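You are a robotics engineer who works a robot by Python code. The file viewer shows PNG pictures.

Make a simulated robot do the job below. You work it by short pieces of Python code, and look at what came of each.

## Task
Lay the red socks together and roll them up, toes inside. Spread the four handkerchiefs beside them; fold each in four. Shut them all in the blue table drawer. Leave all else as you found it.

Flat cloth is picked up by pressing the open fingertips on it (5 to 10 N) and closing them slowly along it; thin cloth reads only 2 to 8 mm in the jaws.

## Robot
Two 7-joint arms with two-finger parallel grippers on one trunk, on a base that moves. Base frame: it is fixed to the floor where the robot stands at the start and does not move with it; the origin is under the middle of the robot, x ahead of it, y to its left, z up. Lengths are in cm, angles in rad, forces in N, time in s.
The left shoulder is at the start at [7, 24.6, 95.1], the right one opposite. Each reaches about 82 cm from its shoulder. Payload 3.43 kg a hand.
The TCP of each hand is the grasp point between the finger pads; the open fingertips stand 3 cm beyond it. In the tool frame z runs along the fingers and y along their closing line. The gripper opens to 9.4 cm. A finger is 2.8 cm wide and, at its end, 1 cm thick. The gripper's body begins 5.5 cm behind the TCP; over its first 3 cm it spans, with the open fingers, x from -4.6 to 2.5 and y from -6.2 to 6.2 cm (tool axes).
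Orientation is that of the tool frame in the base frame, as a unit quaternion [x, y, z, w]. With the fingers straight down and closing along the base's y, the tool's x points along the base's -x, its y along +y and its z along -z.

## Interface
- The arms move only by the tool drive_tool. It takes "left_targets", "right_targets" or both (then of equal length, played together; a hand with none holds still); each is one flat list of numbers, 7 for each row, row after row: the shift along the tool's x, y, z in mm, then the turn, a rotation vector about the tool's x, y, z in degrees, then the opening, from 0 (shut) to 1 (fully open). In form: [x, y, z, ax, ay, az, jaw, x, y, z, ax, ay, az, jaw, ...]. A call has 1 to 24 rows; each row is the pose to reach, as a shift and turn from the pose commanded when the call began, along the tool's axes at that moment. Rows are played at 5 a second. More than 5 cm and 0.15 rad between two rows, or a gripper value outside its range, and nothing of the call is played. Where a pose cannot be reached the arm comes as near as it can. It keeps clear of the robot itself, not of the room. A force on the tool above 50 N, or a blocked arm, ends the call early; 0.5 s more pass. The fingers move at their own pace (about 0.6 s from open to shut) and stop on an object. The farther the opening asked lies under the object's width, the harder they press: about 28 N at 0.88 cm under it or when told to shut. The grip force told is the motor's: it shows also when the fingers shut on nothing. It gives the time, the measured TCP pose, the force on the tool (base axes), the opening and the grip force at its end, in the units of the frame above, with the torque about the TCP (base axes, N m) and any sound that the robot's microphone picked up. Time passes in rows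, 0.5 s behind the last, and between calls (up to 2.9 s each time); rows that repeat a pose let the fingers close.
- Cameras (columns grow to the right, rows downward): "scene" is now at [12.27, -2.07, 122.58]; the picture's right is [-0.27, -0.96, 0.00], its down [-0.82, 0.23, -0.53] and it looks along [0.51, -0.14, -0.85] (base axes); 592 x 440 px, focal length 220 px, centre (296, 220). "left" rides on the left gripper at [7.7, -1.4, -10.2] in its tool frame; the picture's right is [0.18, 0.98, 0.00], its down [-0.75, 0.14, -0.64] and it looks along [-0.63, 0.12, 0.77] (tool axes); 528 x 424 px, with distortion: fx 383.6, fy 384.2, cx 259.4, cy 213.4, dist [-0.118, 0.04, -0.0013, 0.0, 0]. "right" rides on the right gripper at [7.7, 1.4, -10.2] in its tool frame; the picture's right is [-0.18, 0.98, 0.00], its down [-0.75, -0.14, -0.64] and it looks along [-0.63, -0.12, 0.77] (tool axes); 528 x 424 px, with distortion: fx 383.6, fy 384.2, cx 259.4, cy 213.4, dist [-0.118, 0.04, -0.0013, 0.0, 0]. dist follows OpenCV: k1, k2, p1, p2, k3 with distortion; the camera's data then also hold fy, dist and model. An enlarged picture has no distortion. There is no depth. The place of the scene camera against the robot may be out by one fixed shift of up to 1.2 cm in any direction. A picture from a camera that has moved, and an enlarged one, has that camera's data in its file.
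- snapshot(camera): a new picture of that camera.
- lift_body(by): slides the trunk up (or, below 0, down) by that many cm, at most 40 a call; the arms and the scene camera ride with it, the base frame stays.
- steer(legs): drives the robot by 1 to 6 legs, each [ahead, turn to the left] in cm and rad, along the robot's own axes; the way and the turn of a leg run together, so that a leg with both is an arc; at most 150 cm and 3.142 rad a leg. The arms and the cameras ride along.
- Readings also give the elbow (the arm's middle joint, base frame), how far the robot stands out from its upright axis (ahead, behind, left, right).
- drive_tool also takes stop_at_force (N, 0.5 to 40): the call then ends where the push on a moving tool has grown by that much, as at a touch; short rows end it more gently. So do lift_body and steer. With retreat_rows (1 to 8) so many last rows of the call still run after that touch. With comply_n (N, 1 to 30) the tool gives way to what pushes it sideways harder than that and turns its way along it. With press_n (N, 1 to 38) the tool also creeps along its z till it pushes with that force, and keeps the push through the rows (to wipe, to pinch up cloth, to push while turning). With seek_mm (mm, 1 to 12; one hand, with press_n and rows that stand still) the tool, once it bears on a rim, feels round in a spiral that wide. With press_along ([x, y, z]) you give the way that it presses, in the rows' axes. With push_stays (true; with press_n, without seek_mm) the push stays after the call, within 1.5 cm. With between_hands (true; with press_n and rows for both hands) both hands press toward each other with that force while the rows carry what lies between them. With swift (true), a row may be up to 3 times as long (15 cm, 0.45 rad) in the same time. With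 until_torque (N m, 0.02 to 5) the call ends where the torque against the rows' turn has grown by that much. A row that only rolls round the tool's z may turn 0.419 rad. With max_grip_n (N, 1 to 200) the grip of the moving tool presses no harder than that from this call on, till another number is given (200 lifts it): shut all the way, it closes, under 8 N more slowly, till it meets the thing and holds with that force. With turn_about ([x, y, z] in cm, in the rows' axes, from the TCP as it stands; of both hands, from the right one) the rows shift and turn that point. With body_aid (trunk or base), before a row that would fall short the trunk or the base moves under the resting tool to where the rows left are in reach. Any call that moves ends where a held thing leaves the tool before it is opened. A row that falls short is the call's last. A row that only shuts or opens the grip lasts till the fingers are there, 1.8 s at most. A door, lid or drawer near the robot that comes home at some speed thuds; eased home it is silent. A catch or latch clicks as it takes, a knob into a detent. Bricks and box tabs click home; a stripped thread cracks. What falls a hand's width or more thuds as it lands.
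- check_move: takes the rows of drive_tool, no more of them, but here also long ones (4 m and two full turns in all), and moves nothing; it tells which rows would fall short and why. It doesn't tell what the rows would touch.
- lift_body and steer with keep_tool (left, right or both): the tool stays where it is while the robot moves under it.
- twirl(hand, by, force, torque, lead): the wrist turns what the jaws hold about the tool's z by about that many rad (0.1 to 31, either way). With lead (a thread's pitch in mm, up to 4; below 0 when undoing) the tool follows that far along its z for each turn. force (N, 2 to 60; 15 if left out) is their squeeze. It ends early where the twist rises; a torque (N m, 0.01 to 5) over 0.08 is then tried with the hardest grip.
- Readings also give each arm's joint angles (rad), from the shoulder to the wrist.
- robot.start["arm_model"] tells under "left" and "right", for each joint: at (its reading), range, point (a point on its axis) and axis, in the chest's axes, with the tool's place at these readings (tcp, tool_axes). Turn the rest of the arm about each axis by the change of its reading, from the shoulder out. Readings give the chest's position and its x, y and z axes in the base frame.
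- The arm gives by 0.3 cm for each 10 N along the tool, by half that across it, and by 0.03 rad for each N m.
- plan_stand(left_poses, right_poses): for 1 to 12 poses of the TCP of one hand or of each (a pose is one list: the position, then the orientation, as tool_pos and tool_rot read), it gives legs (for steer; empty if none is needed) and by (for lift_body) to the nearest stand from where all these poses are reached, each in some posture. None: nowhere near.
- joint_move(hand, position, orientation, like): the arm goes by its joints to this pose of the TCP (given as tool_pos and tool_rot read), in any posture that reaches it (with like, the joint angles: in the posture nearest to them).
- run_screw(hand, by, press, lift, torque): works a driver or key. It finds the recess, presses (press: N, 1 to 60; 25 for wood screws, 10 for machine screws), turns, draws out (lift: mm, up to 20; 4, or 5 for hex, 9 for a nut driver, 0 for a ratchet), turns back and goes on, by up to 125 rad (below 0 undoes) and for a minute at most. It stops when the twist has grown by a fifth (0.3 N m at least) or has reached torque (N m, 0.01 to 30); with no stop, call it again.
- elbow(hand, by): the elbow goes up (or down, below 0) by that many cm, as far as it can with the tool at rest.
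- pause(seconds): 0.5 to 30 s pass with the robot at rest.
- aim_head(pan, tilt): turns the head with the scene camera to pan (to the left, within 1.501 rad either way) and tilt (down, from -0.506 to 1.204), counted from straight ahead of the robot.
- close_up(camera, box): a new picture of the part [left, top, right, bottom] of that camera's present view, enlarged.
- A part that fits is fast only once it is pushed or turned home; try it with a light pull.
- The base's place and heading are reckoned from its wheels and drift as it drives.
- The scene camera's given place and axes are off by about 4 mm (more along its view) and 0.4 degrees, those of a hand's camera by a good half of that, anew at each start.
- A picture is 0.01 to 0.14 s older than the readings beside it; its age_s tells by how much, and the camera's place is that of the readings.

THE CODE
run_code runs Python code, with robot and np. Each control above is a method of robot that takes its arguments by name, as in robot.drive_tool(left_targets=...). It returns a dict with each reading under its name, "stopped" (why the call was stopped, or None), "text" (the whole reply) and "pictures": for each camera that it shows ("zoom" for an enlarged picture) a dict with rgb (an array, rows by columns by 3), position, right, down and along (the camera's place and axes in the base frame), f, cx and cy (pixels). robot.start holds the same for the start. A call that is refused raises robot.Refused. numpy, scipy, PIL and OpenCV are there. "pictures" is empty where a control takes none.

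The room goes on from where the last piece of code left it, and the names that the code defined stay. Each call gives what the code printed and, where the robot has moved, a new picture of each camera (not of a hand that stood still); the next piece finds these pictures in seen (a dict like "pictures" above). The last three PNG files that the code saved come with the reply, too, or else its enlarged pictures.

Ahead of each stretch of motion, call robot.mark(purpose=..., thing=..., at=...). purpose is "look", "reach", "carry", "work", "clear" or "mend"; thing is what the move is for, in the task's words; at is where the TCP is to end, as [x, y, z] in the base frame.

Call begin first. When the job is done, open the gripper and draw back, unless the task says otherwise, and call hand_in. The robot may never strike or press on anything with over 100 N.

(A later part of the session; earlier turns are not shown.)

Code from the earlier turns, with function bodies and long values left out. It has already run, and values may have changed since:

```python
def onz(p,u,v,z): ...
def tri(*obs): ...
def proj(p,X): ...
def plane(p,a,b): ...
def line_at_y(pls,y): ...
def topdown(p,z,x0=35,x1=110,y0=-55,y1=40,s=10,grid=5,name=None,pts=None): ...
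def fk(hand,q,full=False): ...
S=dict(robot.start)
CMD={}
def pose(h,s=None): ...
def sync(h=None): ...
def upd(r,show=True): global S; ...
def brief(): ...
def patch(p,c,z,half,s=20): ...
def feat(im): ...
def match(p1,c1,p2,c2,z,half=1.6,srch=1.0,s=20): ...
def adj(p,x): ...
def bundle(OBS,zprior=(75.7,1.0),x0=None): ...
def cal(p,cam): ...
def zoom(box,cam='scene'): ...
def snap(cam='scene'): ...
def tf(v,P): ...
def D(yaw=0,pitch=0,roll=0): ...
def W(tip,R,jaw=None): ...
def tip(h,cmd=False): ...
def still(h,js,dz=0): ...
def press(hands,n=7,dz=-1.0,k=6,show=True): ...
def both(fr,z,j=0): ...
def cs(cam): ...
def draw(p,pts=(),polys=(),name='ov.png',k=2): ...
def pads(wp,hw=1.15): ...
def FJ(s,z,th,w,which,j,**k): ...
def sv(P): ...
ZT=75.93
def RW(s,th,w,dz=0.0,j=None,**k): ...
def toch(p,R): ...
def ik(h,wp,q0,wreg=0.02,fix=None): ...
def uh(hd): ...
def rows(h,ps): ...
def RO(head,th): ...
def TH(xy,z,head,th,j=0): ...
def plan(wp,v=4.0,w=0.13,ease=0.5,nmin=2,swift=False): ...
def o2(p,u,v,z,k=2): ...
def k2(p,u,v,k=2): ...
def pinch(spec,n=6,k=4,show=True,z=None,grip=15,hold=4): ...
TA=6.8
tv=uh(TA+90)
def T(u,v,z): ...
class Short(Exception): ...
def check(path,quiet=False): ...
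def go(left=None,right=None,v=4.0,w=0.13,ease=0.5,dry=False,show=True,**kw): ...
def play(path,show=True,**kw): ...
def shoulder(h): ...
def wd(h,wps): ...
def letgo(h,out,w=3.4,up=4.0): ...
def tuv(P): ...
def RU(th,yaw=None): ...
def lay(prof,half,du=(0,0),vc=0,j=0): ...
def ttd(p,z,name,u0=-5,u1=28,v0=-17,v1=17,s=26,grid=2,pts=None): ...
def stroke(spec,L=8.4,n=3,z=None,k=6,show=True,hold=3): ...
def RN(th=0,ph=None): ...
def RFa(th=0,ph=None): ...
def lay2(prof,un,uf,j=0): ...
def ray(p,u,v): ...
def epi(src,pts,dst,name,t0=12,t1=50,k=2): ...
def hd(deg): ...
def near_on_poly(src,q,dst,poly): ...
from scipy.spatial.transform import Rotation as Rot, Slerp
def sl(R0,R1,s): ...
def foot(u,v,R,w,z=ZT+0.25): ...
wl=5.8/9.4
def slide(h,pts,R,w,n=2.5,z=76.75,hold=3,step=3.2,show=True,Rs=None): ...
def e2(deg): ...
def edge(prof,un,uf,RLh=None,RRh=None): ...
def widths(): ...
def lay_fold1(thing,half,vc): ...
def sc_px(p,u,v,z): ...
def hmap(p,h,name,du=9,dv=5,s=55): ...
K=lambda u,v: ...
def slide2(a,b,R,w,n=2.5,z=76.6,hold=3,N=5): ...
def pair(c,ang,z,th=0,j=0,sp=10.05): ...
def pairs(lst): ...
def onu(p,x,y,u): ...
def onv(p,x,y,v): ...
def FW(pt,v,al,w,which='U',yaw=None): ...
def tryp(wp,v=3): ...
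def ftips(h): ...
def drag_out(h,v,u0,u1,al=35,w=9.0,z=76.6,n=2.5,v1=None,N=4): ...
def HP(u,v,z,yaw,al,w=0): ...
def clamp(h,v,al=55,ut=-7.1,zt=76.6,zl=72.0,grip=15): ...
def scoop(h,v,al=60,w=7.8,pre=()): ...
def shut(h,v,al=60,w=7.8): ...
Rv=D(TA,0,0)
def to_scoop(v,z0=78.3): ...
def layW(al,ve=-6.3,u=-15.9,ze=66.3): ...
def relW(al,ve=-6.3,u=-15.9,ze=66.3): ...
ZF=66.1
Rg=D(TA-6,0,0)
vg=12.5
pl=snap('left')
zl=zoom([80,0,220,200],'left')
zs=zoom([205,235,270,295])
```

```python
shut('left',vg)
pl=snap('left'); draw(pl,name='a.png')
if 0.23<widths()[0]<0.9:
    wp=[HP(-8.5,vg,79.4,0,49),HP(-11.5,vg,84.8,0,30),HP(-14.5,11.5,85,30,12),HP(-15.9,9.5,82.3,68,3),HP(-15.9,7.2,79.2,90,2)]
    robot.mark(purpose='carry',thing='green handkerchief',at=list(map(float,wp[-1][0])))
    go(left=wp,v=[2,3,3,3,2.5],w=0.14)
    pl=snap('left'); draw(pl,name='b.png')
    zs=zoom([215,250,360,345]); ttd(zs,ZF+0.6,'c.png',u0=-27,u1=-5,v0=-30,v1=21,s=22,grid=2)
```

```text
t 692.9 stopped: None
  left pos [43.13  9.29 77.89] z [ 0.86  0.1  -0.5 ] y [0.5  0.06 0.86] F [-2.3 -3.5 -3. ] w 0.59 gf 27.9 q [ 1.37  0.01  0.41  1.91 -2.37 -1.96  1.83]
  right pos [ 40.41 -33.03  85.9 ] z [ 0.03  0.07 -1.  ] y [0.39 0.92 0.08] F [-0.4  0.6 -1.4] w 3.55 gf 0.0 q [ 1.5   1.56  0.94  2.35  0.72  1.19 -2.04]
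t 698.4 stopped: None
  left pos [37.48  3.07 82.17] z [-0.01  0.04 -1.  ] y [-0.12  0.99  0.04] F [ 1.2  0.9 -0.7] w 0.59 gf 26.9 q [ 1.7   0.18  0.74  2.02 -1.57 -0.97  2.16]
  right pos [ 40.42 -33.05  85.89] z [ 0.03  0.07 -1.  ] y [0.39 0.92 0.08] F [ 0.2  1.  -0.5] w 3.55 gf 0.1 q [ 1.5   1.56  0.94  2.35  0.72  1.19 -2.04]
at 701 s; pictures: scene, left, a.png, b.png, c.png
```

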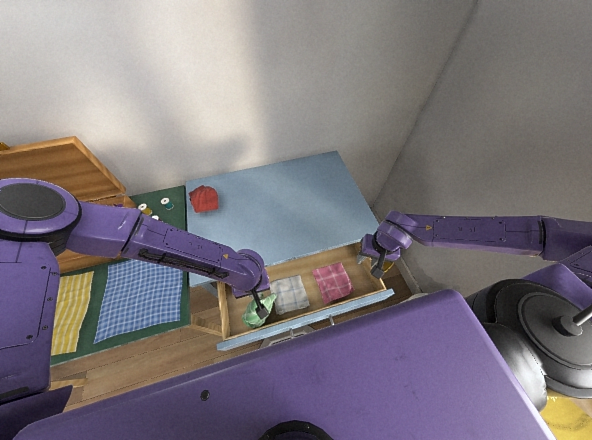

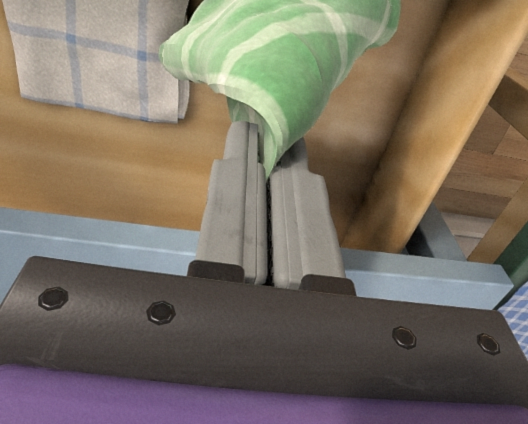

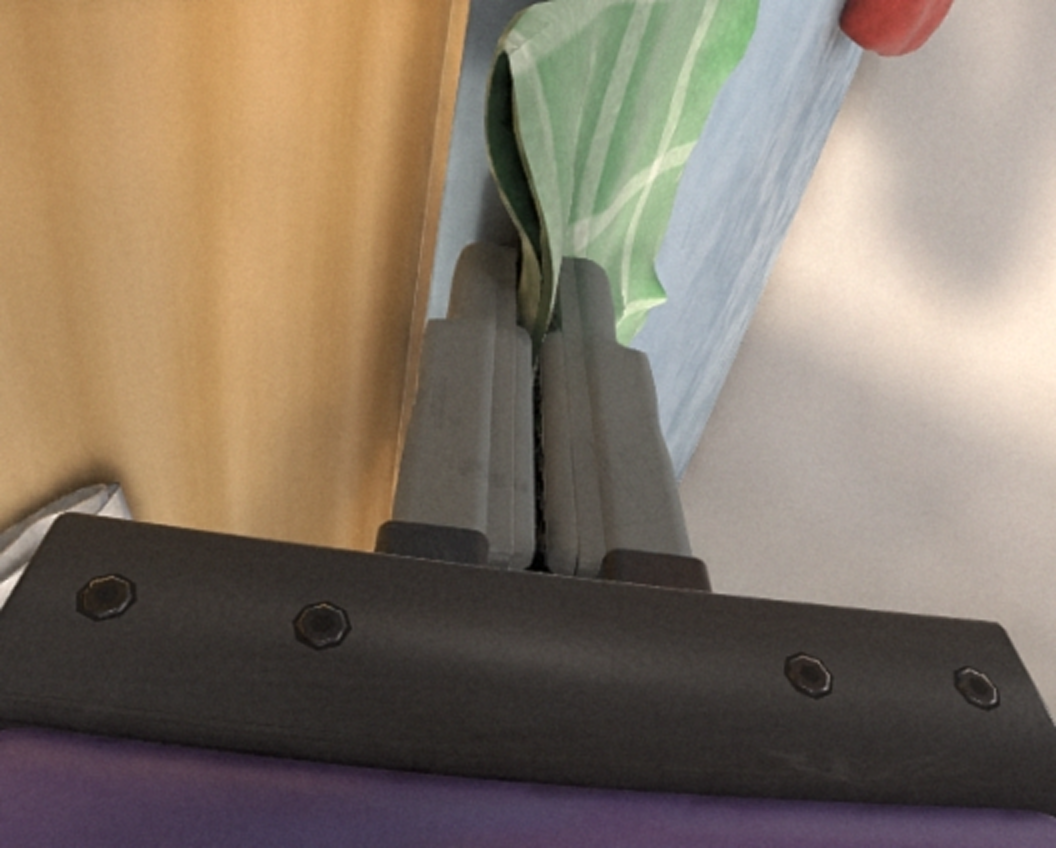

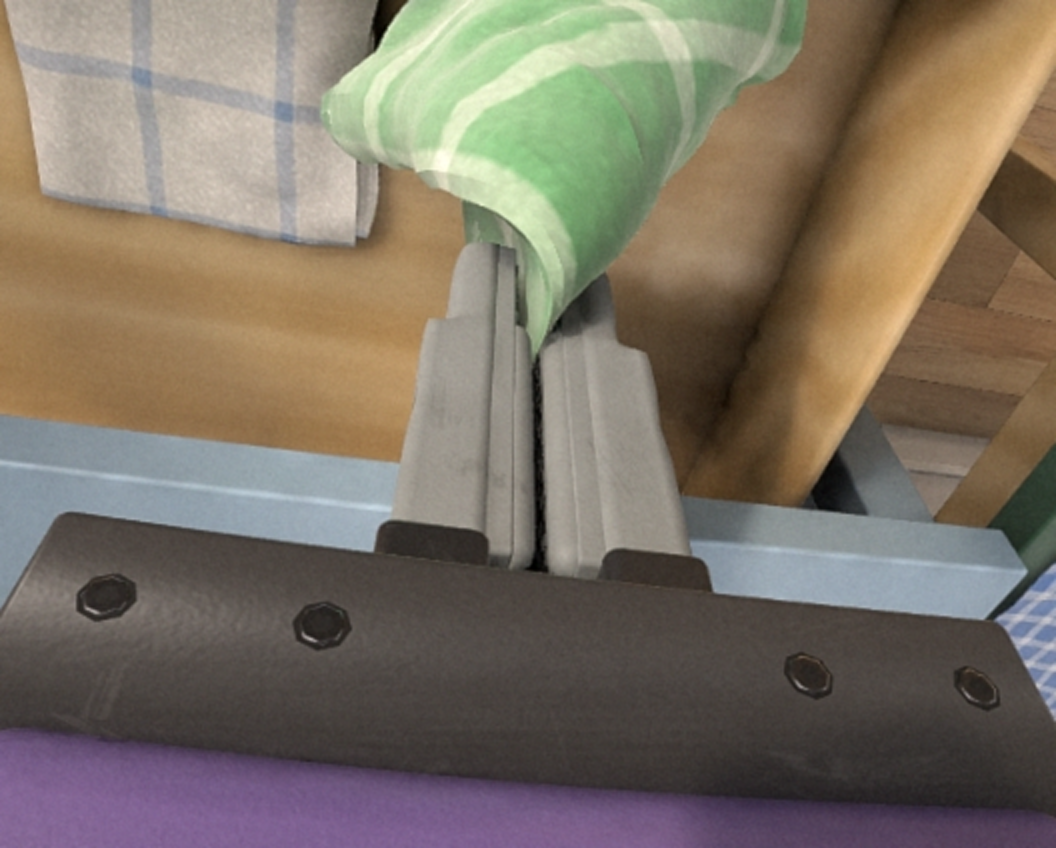

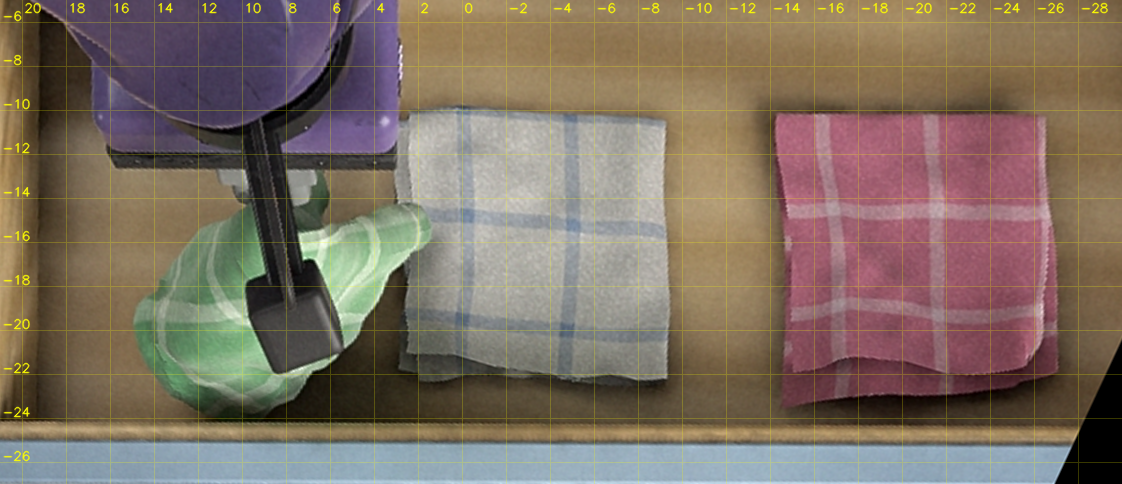

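```python
zs=zoom([232,280,290,335]); draw(zs,name='a.png')
r=robot.pause(seconds=0.5); upd(r)
zs2=zoom([232,280,290,335]); draw(zs2,name='b.png')
pl=snap('left'); draw(pl,name='c.png')
```

```text
t 706.3 stopped: None
  left pos [37.46  3.1  82.17] z [-0.01  0.04 -1.  ] y [-0.12  0.99  0.04] F [ 1.   1.  -0.5] w 0.59 gf 28.2 q [ 1.7   0.18  0.74  2.02 -1.57 -0.97  2.16]
  right pos [ 40.41 -33.04  85.89] z [ 0.03  0.07 -1.  ] y [0.39 0.92 0.08] F [ 0.   1.2 -0.6] w 3.55 gf 0.1 q [ 1.5   1.56  0.94  2.35  0.72  1.19 -2.04]
at 709 s; pictures: scene, a.png, b.png, c.png
```

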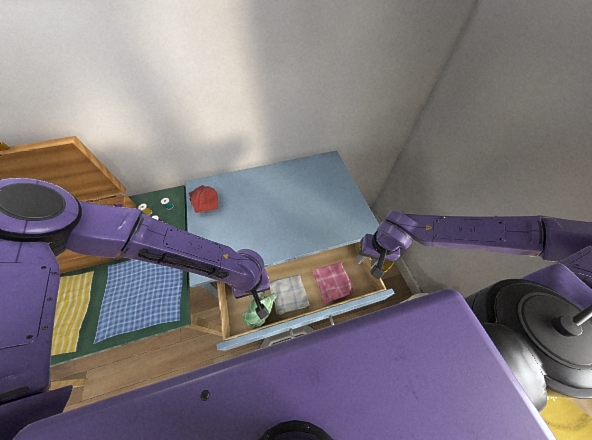

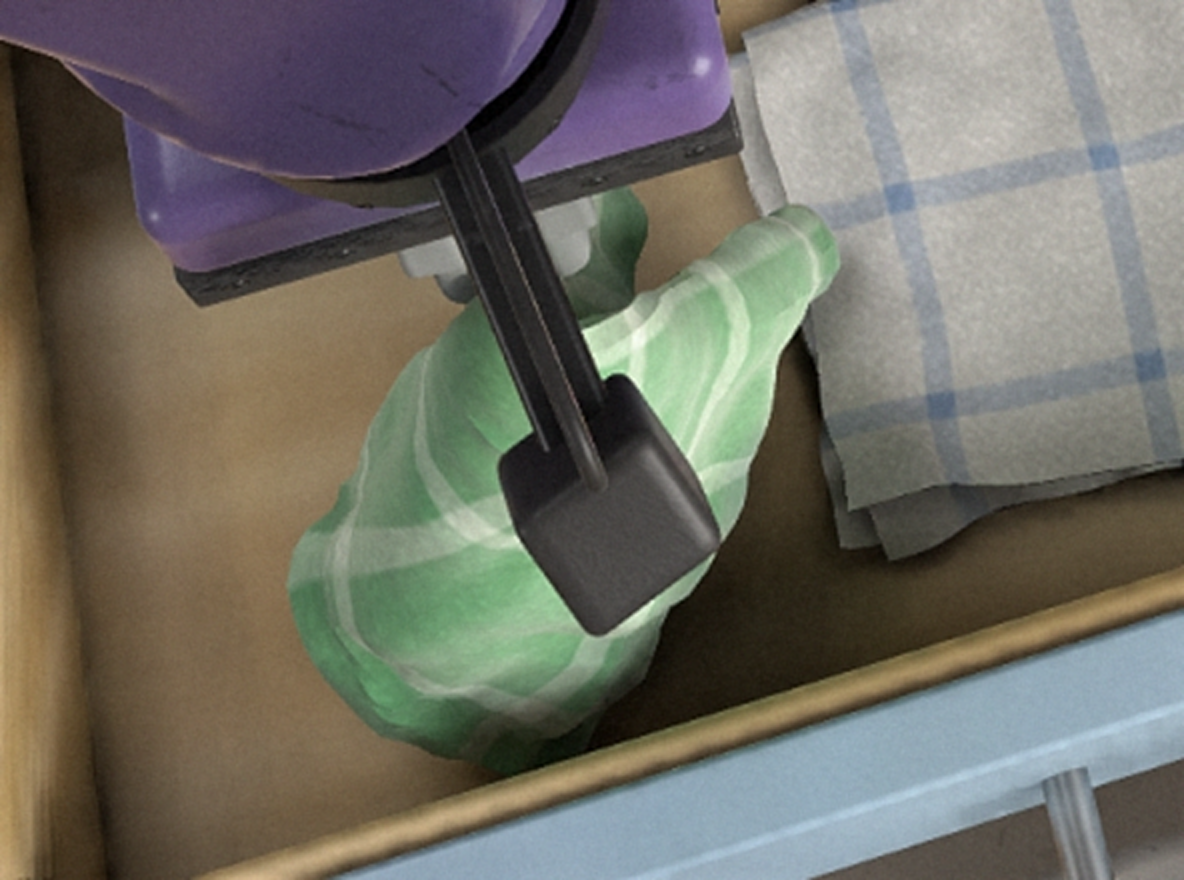

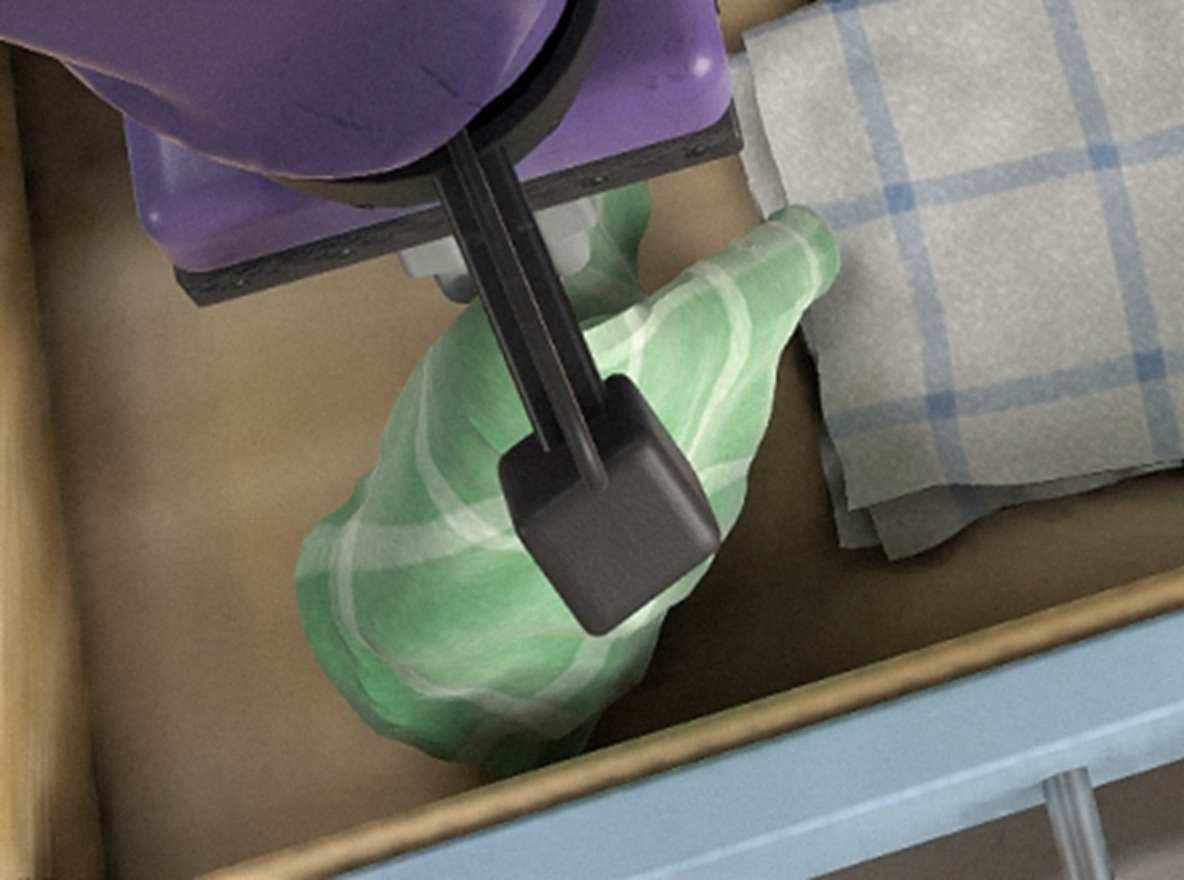

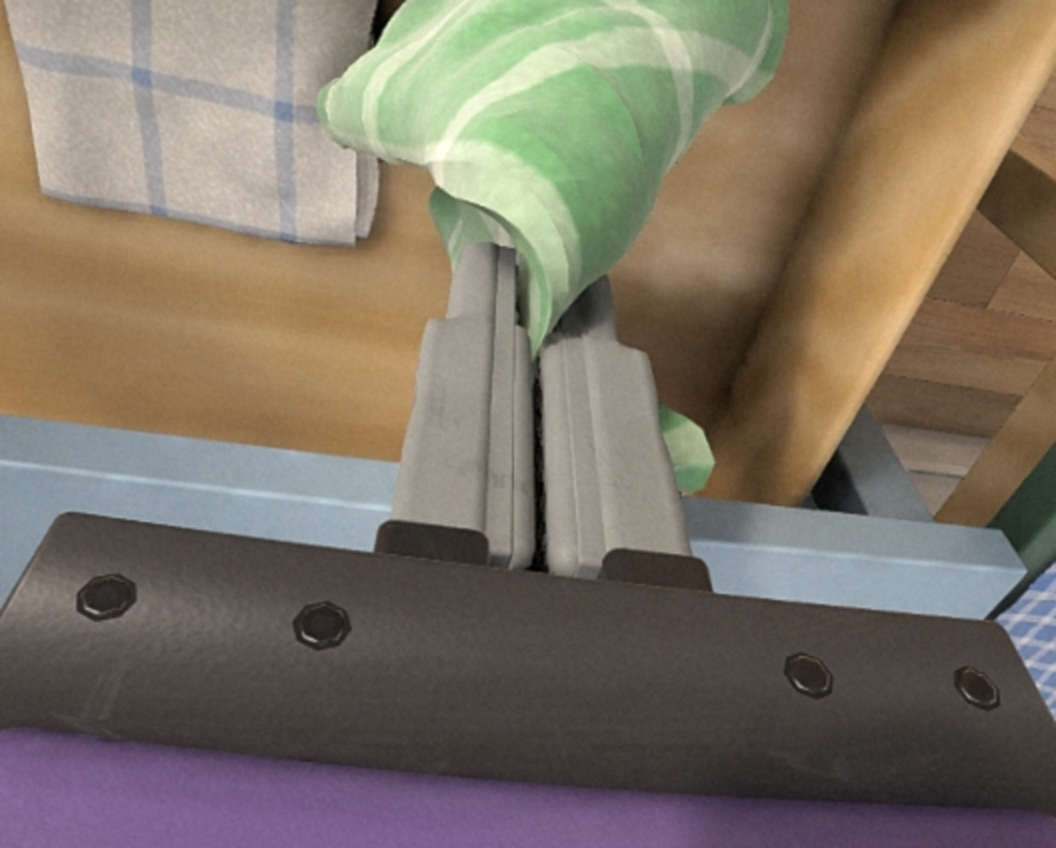

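```python
for nm,a,b in [('horn',(322,100),(836,248)),('stripe x',(440,165),(640,320)),('left',(780,40),(305,560)),('cross',(683,52),(470,520))]:
    X,e=tri(k2(pl,*a),k2(zs2,*b));print(nm,np.round(tuv(X),1),e)
print(tuv(tip('left')))
zl=zoom([130,0,410,225],'left'); draw(zl,name='a.png')
```

```text
horn [-15.7   1.6  68.7] [0.28, 0.28]
stripe x [-18.9   5.1  80.7] [0.11, 0.11]
left [-19.7  13.5  71.2] [0.17, 0.17]
cross [-20.9   9.1  78.3] [0.25, 0.25]
[-15.83   7.13  79.17]
at 712 s; pictures: a.png
```

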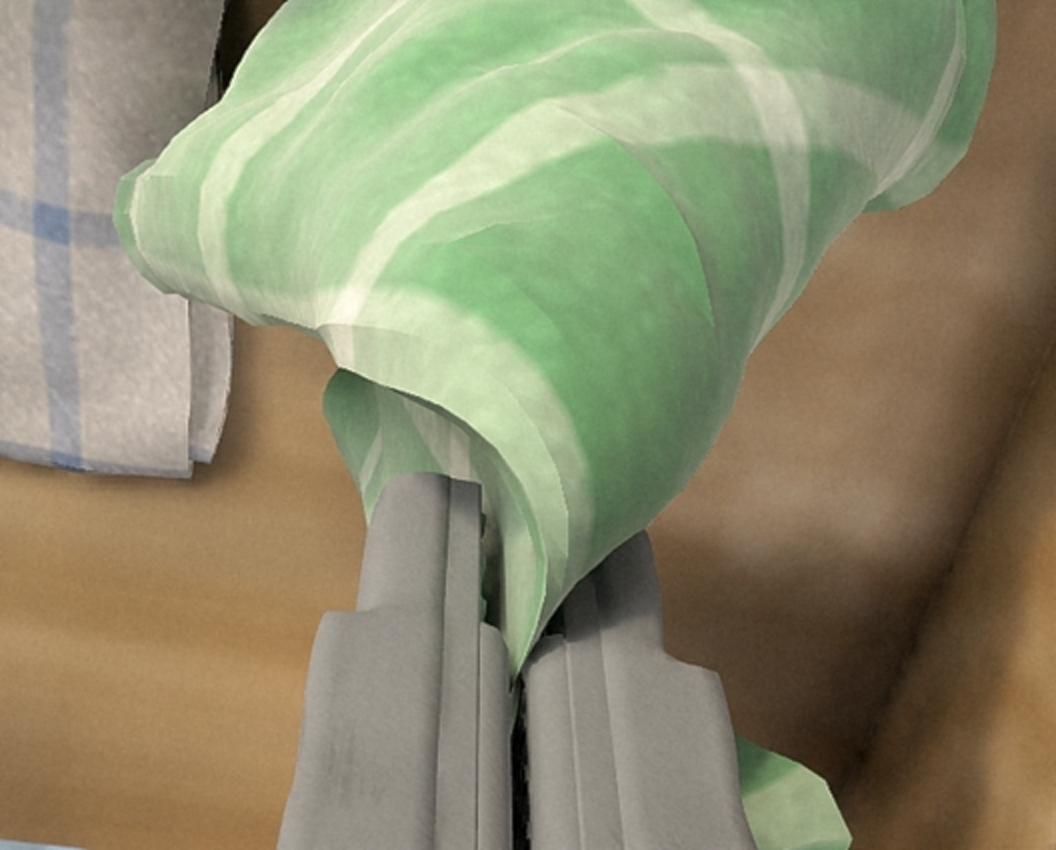

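```python
robot.mark(purpose='mend',thing='green handkerchief',at=list(map(float,CMD['left'][0])))
play({'left':[(CMD['left'][0],CMD['left'][1],0.0)]*3},max_grip_n=6)
zs2=zoom([232,280,290,335]); draw(zs2,name='b.png')
pl=snap('left'); draw(pl,name='c.png')
```

```text
t 713.7 stopped: None
  left pos [37.48  3.08 82.16] z [-0.01  0.04 -1.  ] y [-0.12  0.99  0.04] F [ 0.9  1.  -0.9] w 0.63 gf 6.4 q [ 1.7   0.18  0.74  2.02 -1.57 -0.97  2.16]
  right pos [ 40.41 -33.04  85.89] z [ 0.03  0.07 -1.  ] y [0.39 0.92 0.08] F [-0.1  1.  -0.7] w 3.55 gf 0.1 q [ 1.5   1.56  0.94  2.35  0.72  1.19 -2.04]
at 714 s; pictures: scene, b.png, c.png
```

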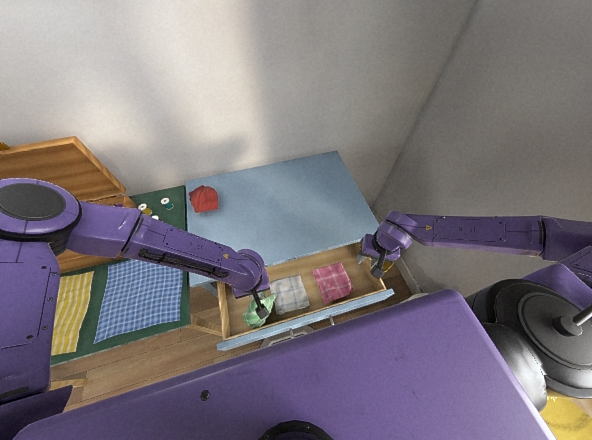

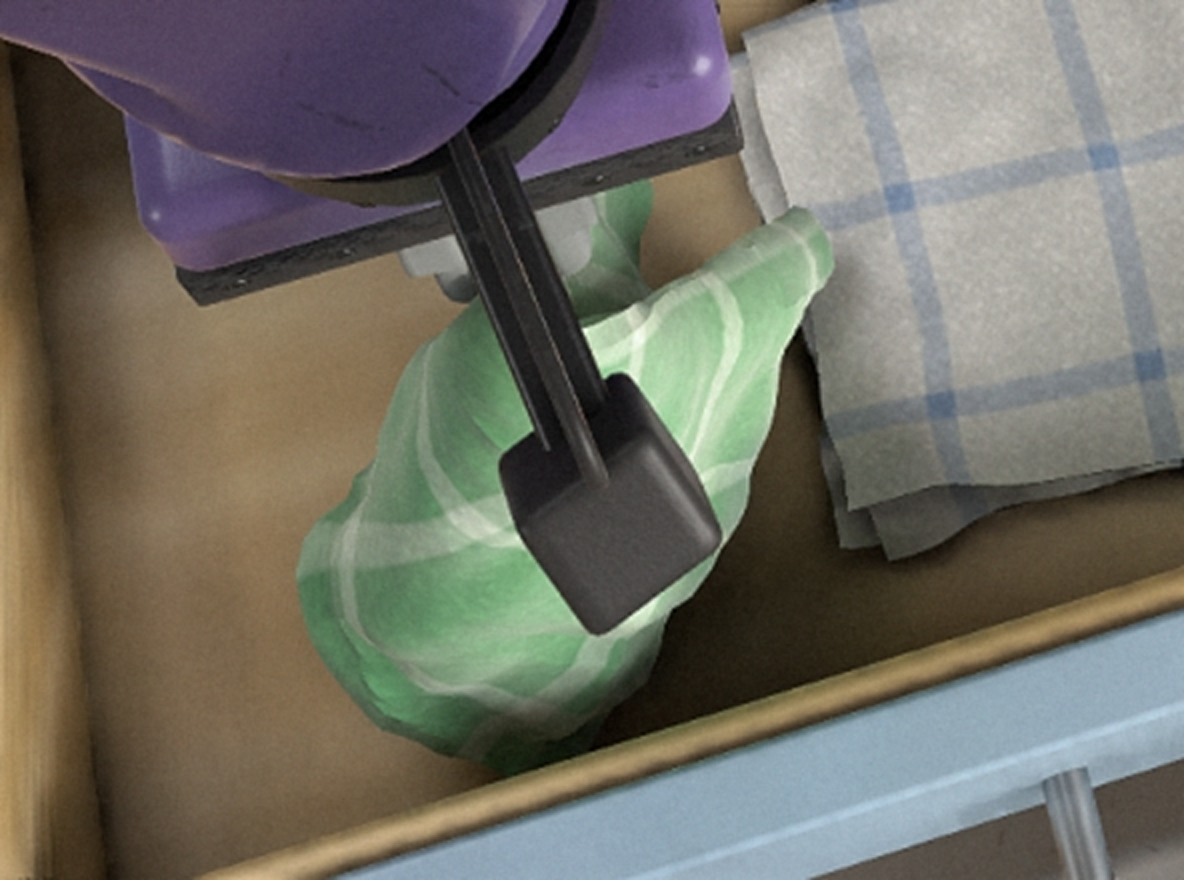

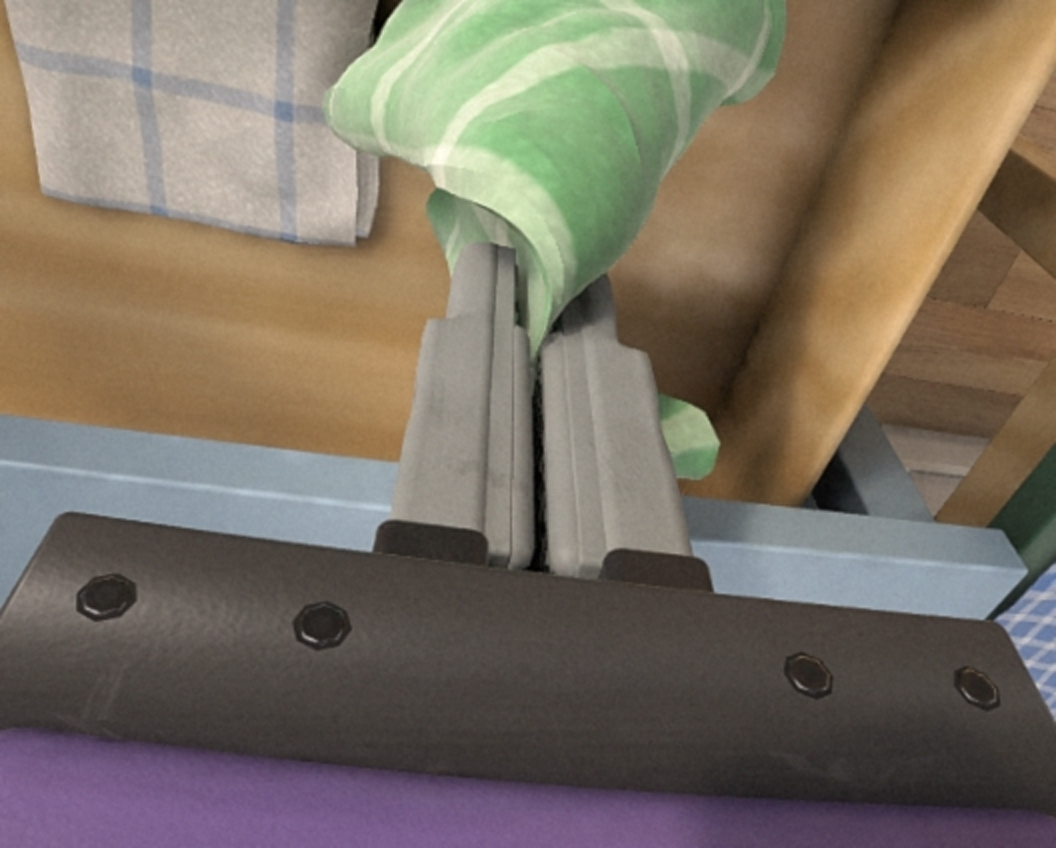

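```python
wp=[HP(-15.5,8,85,85,2),HP(-11,8.5,90.5,60,2),HP(1,8,91,25,2),HP(13,7,89.5,0,2)]
print(wd('left',wp))
robot.mark(purpose='mend',thing='green handkerchief',at=list(map(float,HP(-2,7,77,0,25)[0])))
go(left=wp,v=[3,3.5,4,3],w=0.14,max_grip_n=12)
zs2=zoom([200,170,320,270]); draw(zs2,name='b.png')
pl=snap('left'); draw(pl,name='c.png')
```

```text
[34.87 35.5  45.3  56.62]
t 717.2 stopped: None
  left pos [66.1   6.55 92.28] z [ 0.03 -0.   -1.  ] y [0.99 0.12 0.03] F [0.3 0.1 0.2] w 0.63 gf 10.7 q [ 1.56  0.19  1.17  1.06 -0.99 -1.42 -0.31]
  right pos [ 40.44 -33.05  85.89] z [ 0.03  0.07 -1.  ] y [0.39 0.92 0.08] F [ 0.1  0.8 -0.9] w 3.55 gf 0.0 q [ 1.5   1.56  0.94  2.34  0.72  1.19 -2.04]
at 718 s; pictures: scene, left, b.png, c.png
```

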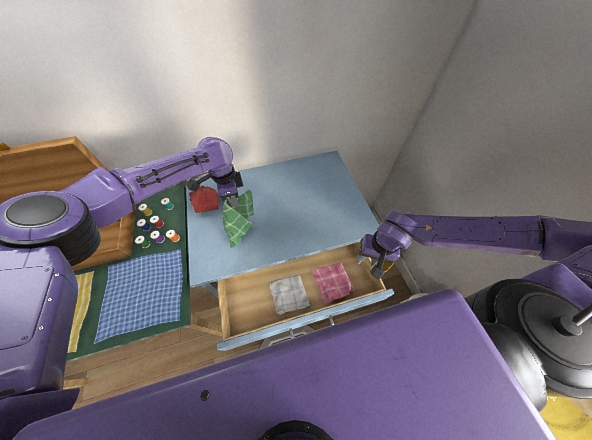

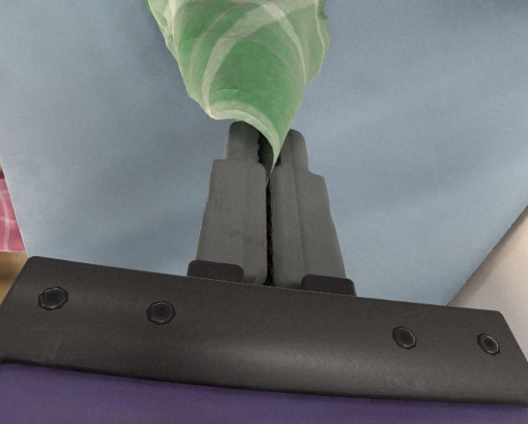

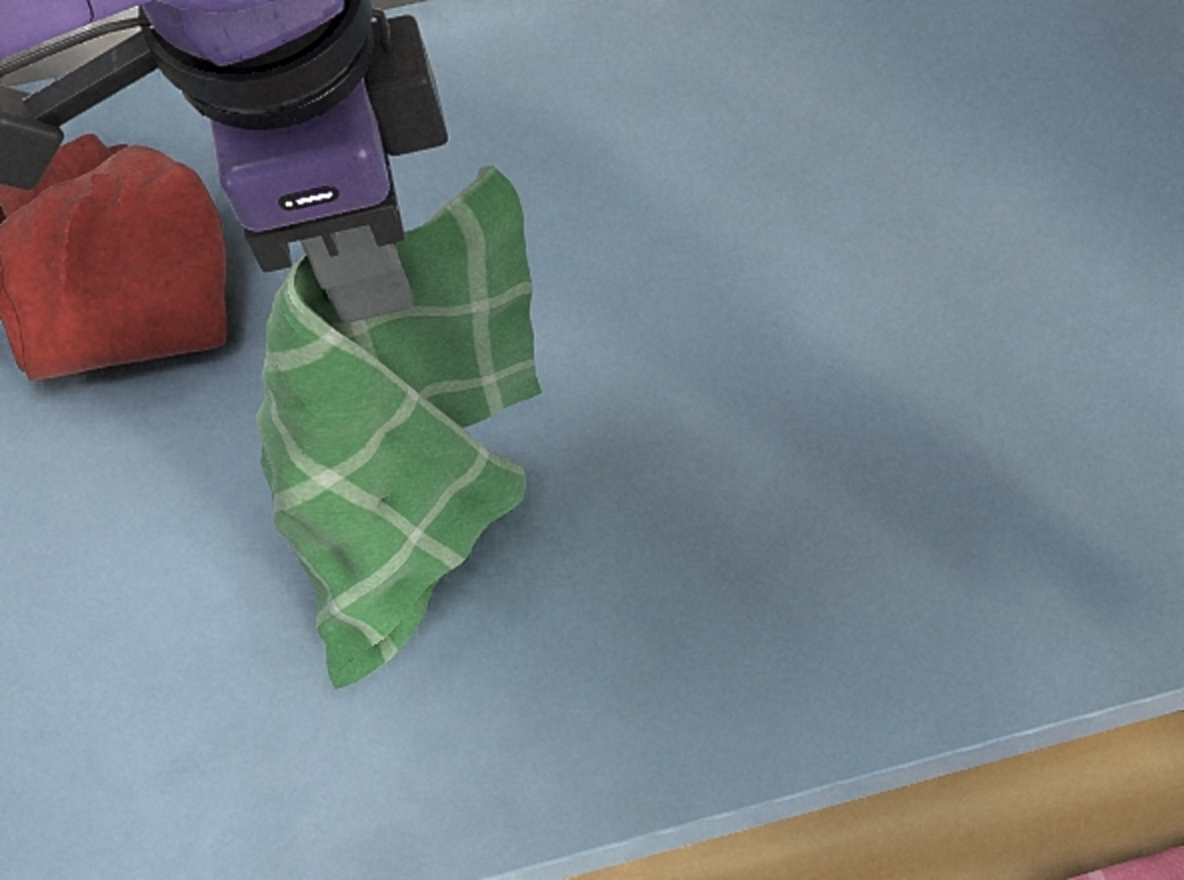

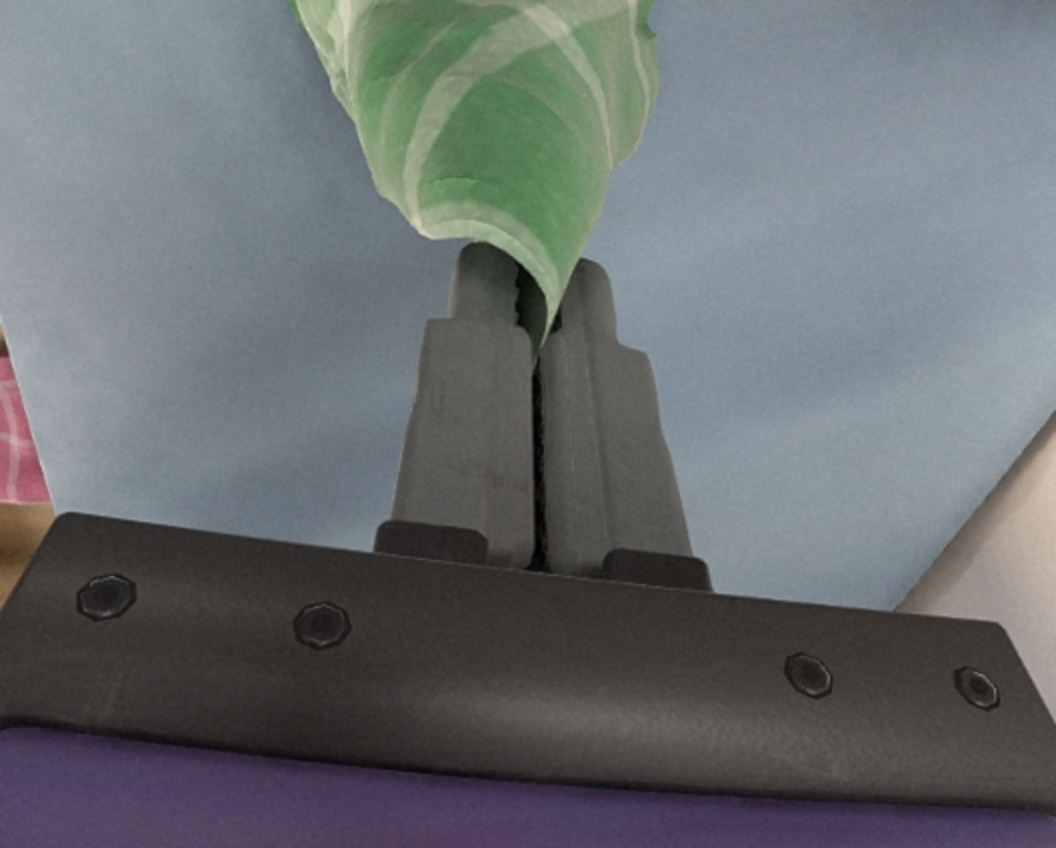

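```python
def HQ(u,v,z,yaw,al,pit,w=0):
    return W(T(u,v,z),Rot.from_rotvec(tv*np.radians(-pit))*Rot.from_euler('z',yaw,degrees=True)*RU(-al),w/9.4)
wp=[HQ(10,9,95,15,0,0),HQ(4,12.5,98.2,45,0,0),HQ(-1,14.5,98,70,0,0)]
print(wd('left',wp))
robot.mark(purpose='mend',thing='green handkerchief',at=list(map(float,wp[-1][0])))
go(left=wp,v=[3,3,2.5],w=0.14)
zs2=zoom([185,185,305,300]); draw(zs2,name='b.png')
pl=snap('left'); draw(pl,name='c.png')
```

```text
[52.95 45.86 40.53]
t 720.9 stopped: None
  left pos [ 51.49  12.31 100.93] z [-0.01  0.   -1.  ] y [ 0.22  0.97 -0.  ] F [ 1.3  0.3 -0.4] w 0.63 gf 11.2 q [ 2.07  0.6   0.91  1.92 -0.9  -1.32  1.14]
  right pos [ 40.43 -33.04  85.9 ] z [ 0.03  0.07 -1.  ] y [0.39 0.92 0.08] F [-0.2  0.9 -0.9] w 3.55 gf 0.0 q [ 1.5   1.56  0.94  2.35  0.72  1.19 -2.05]
at 722 s; pictures: scene, left, b.png, c.png
```

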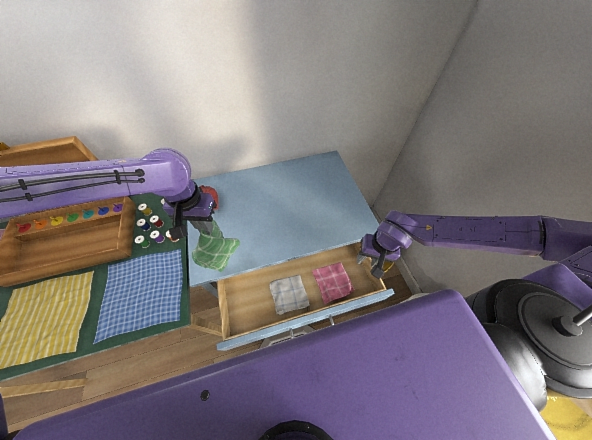

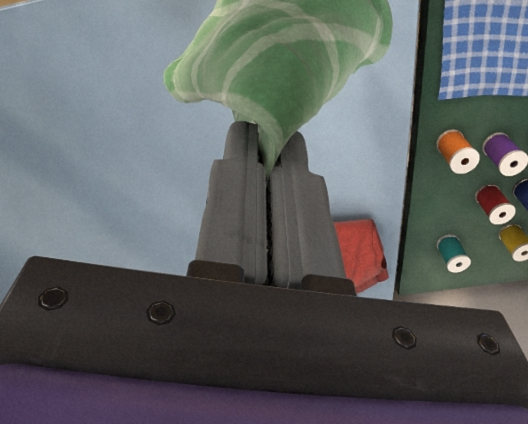

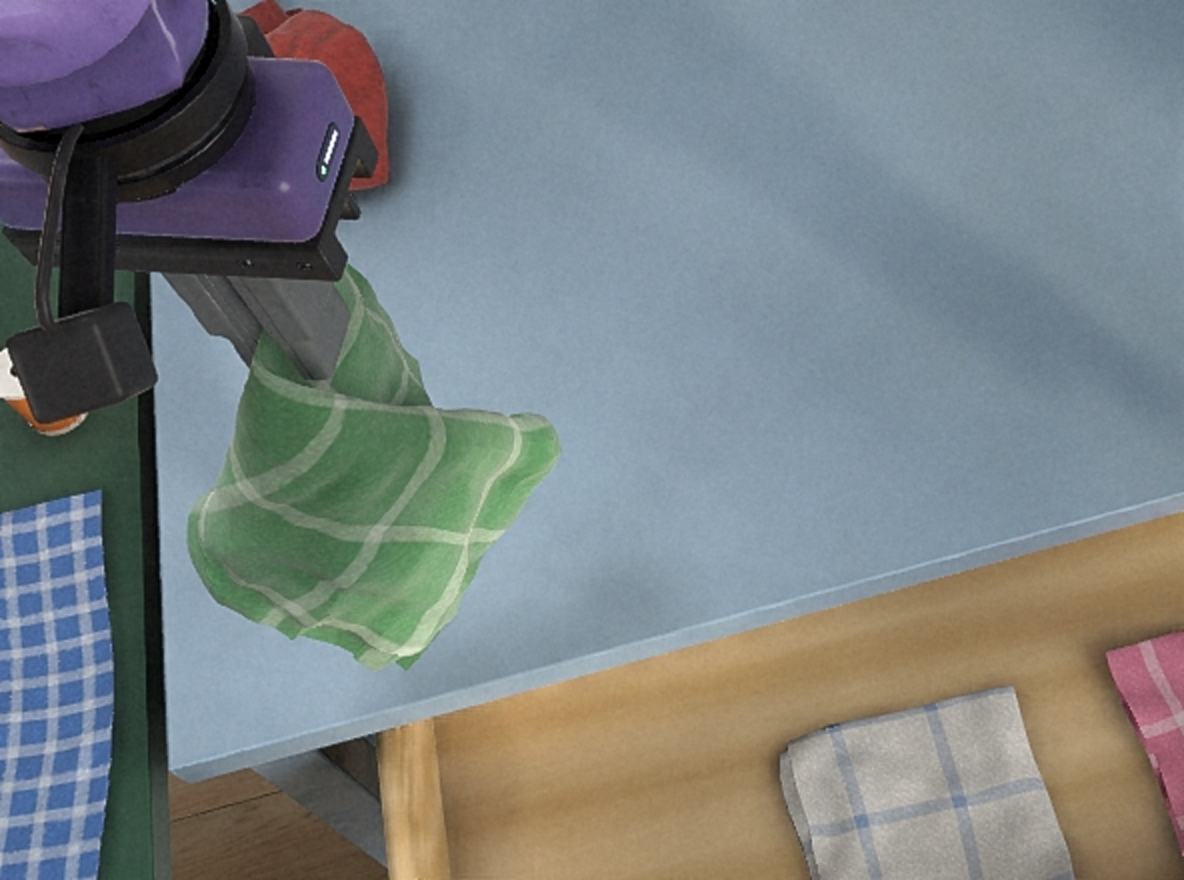

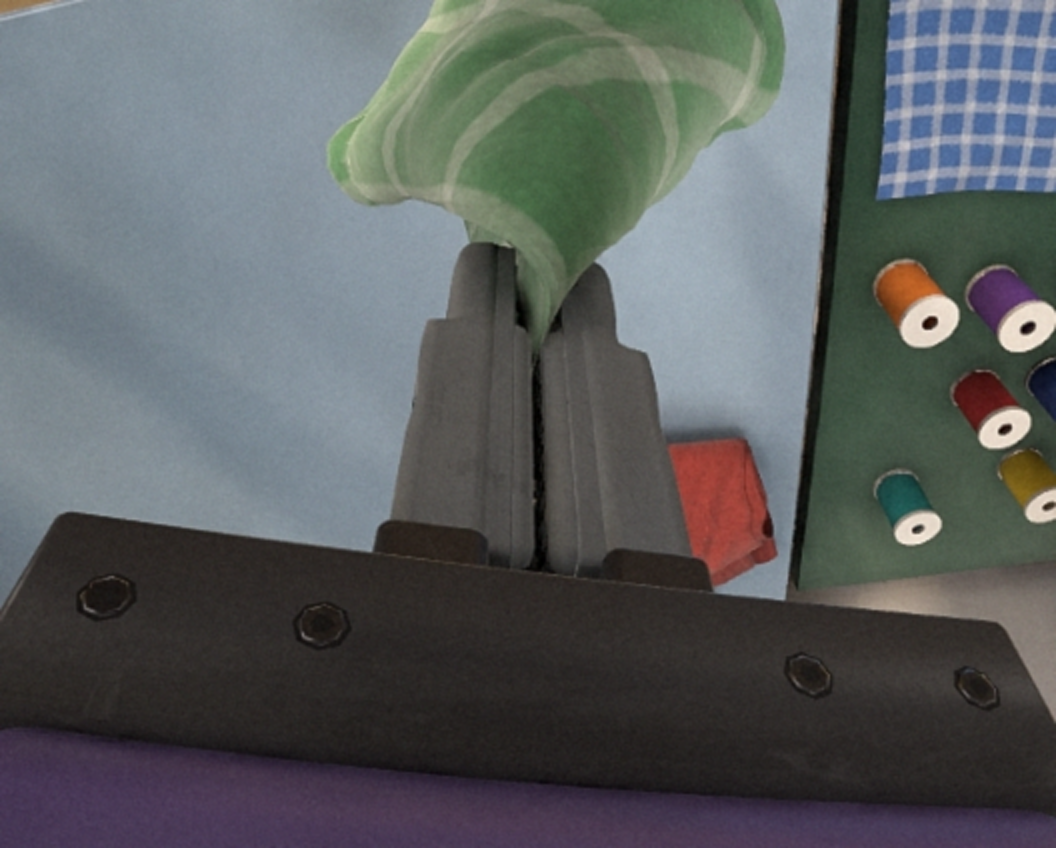

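```python
for nm,a,b in [('horn',(330,155),(560,440)),('stripe x',(450,185),(340,400)),('left',(780,70),(192,530)),('cross',(660,75),(240,490))]:
    X,e=tri(k2(pl,*a),k2(zs2,*b));print(nm,np.round(tuv(X),1),e)
print('bottom',[np.round(tuv(o2(zs2,410,666,z)),1) for z in (76,79,82,85)])
print(tuv(tip('left')))
```

```text
horn [-0.4  8.1 85.8] [0.07, 0.07]
stripe x [-3.4 13.6 98. ] [0.03, 0.03]
left [-1.5 22.2 88.1] [0.21, 0.21]
cross [-3.9 18.  94.9] [0.27, 0.27]
bottom [array([-4.6, 17.7, 76. ]), array([-5.8, 17. , 79. ]), array([-7.1, 16.2, 82. ]), array([-8.3, 15.5, 85. ])]
[-0.82 14.51 97.93]
at 722 s; pictures: none, as the robot has not moved
```

```python
wp=[HQ(0.8,14,94,75,0,0),HQ(6,10.7,90.8,82,0,5),HQ(10,7.3,86.3,88,2,12),HQ(13.3,4.6,81.5,90,4,18),HQ(14.6,3.3,79.3,90,5,20)]
print(wd('left',wp))
robot.mark(purpose='mend',thing='green handkerchief',at=list(map(float,wp[-1][0])))
go(left=wp,v=[2.5,3,3,2.5,1.5],w=0.14)
zs2=zoom([200,170,320,290]); draw(zs2,name='b.png')
pl=snap('left'); draw(pl,name='c.png')
```

```text
[42.91 47.64 51.62 55.82 57.98]
t 725.1 stopped: None
  left pos [67.23  2.66 81.9 ] z [ 0.32  0.12 -0.94] y [-0.15  0.99  0.08] F [-0.7 -0.8 -1.5] w 0.63 gf 11.2 q [ 1.5  -0.09  0.78  0.96 -1.31 -0.95  1.49]
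  right pos [ 40.43 -33.07  85.89] z [ 0.03  0.07 -1.  ] y [0.39 0.92 0.08] F [-0.2  1.  -0.9] w 3.55 gf 0.1 q [ 1.5   1.56  0.94  2.35  0.73  1.2  -2.05]
at 726 s; pictures: scene, left, b.png, c.png
```

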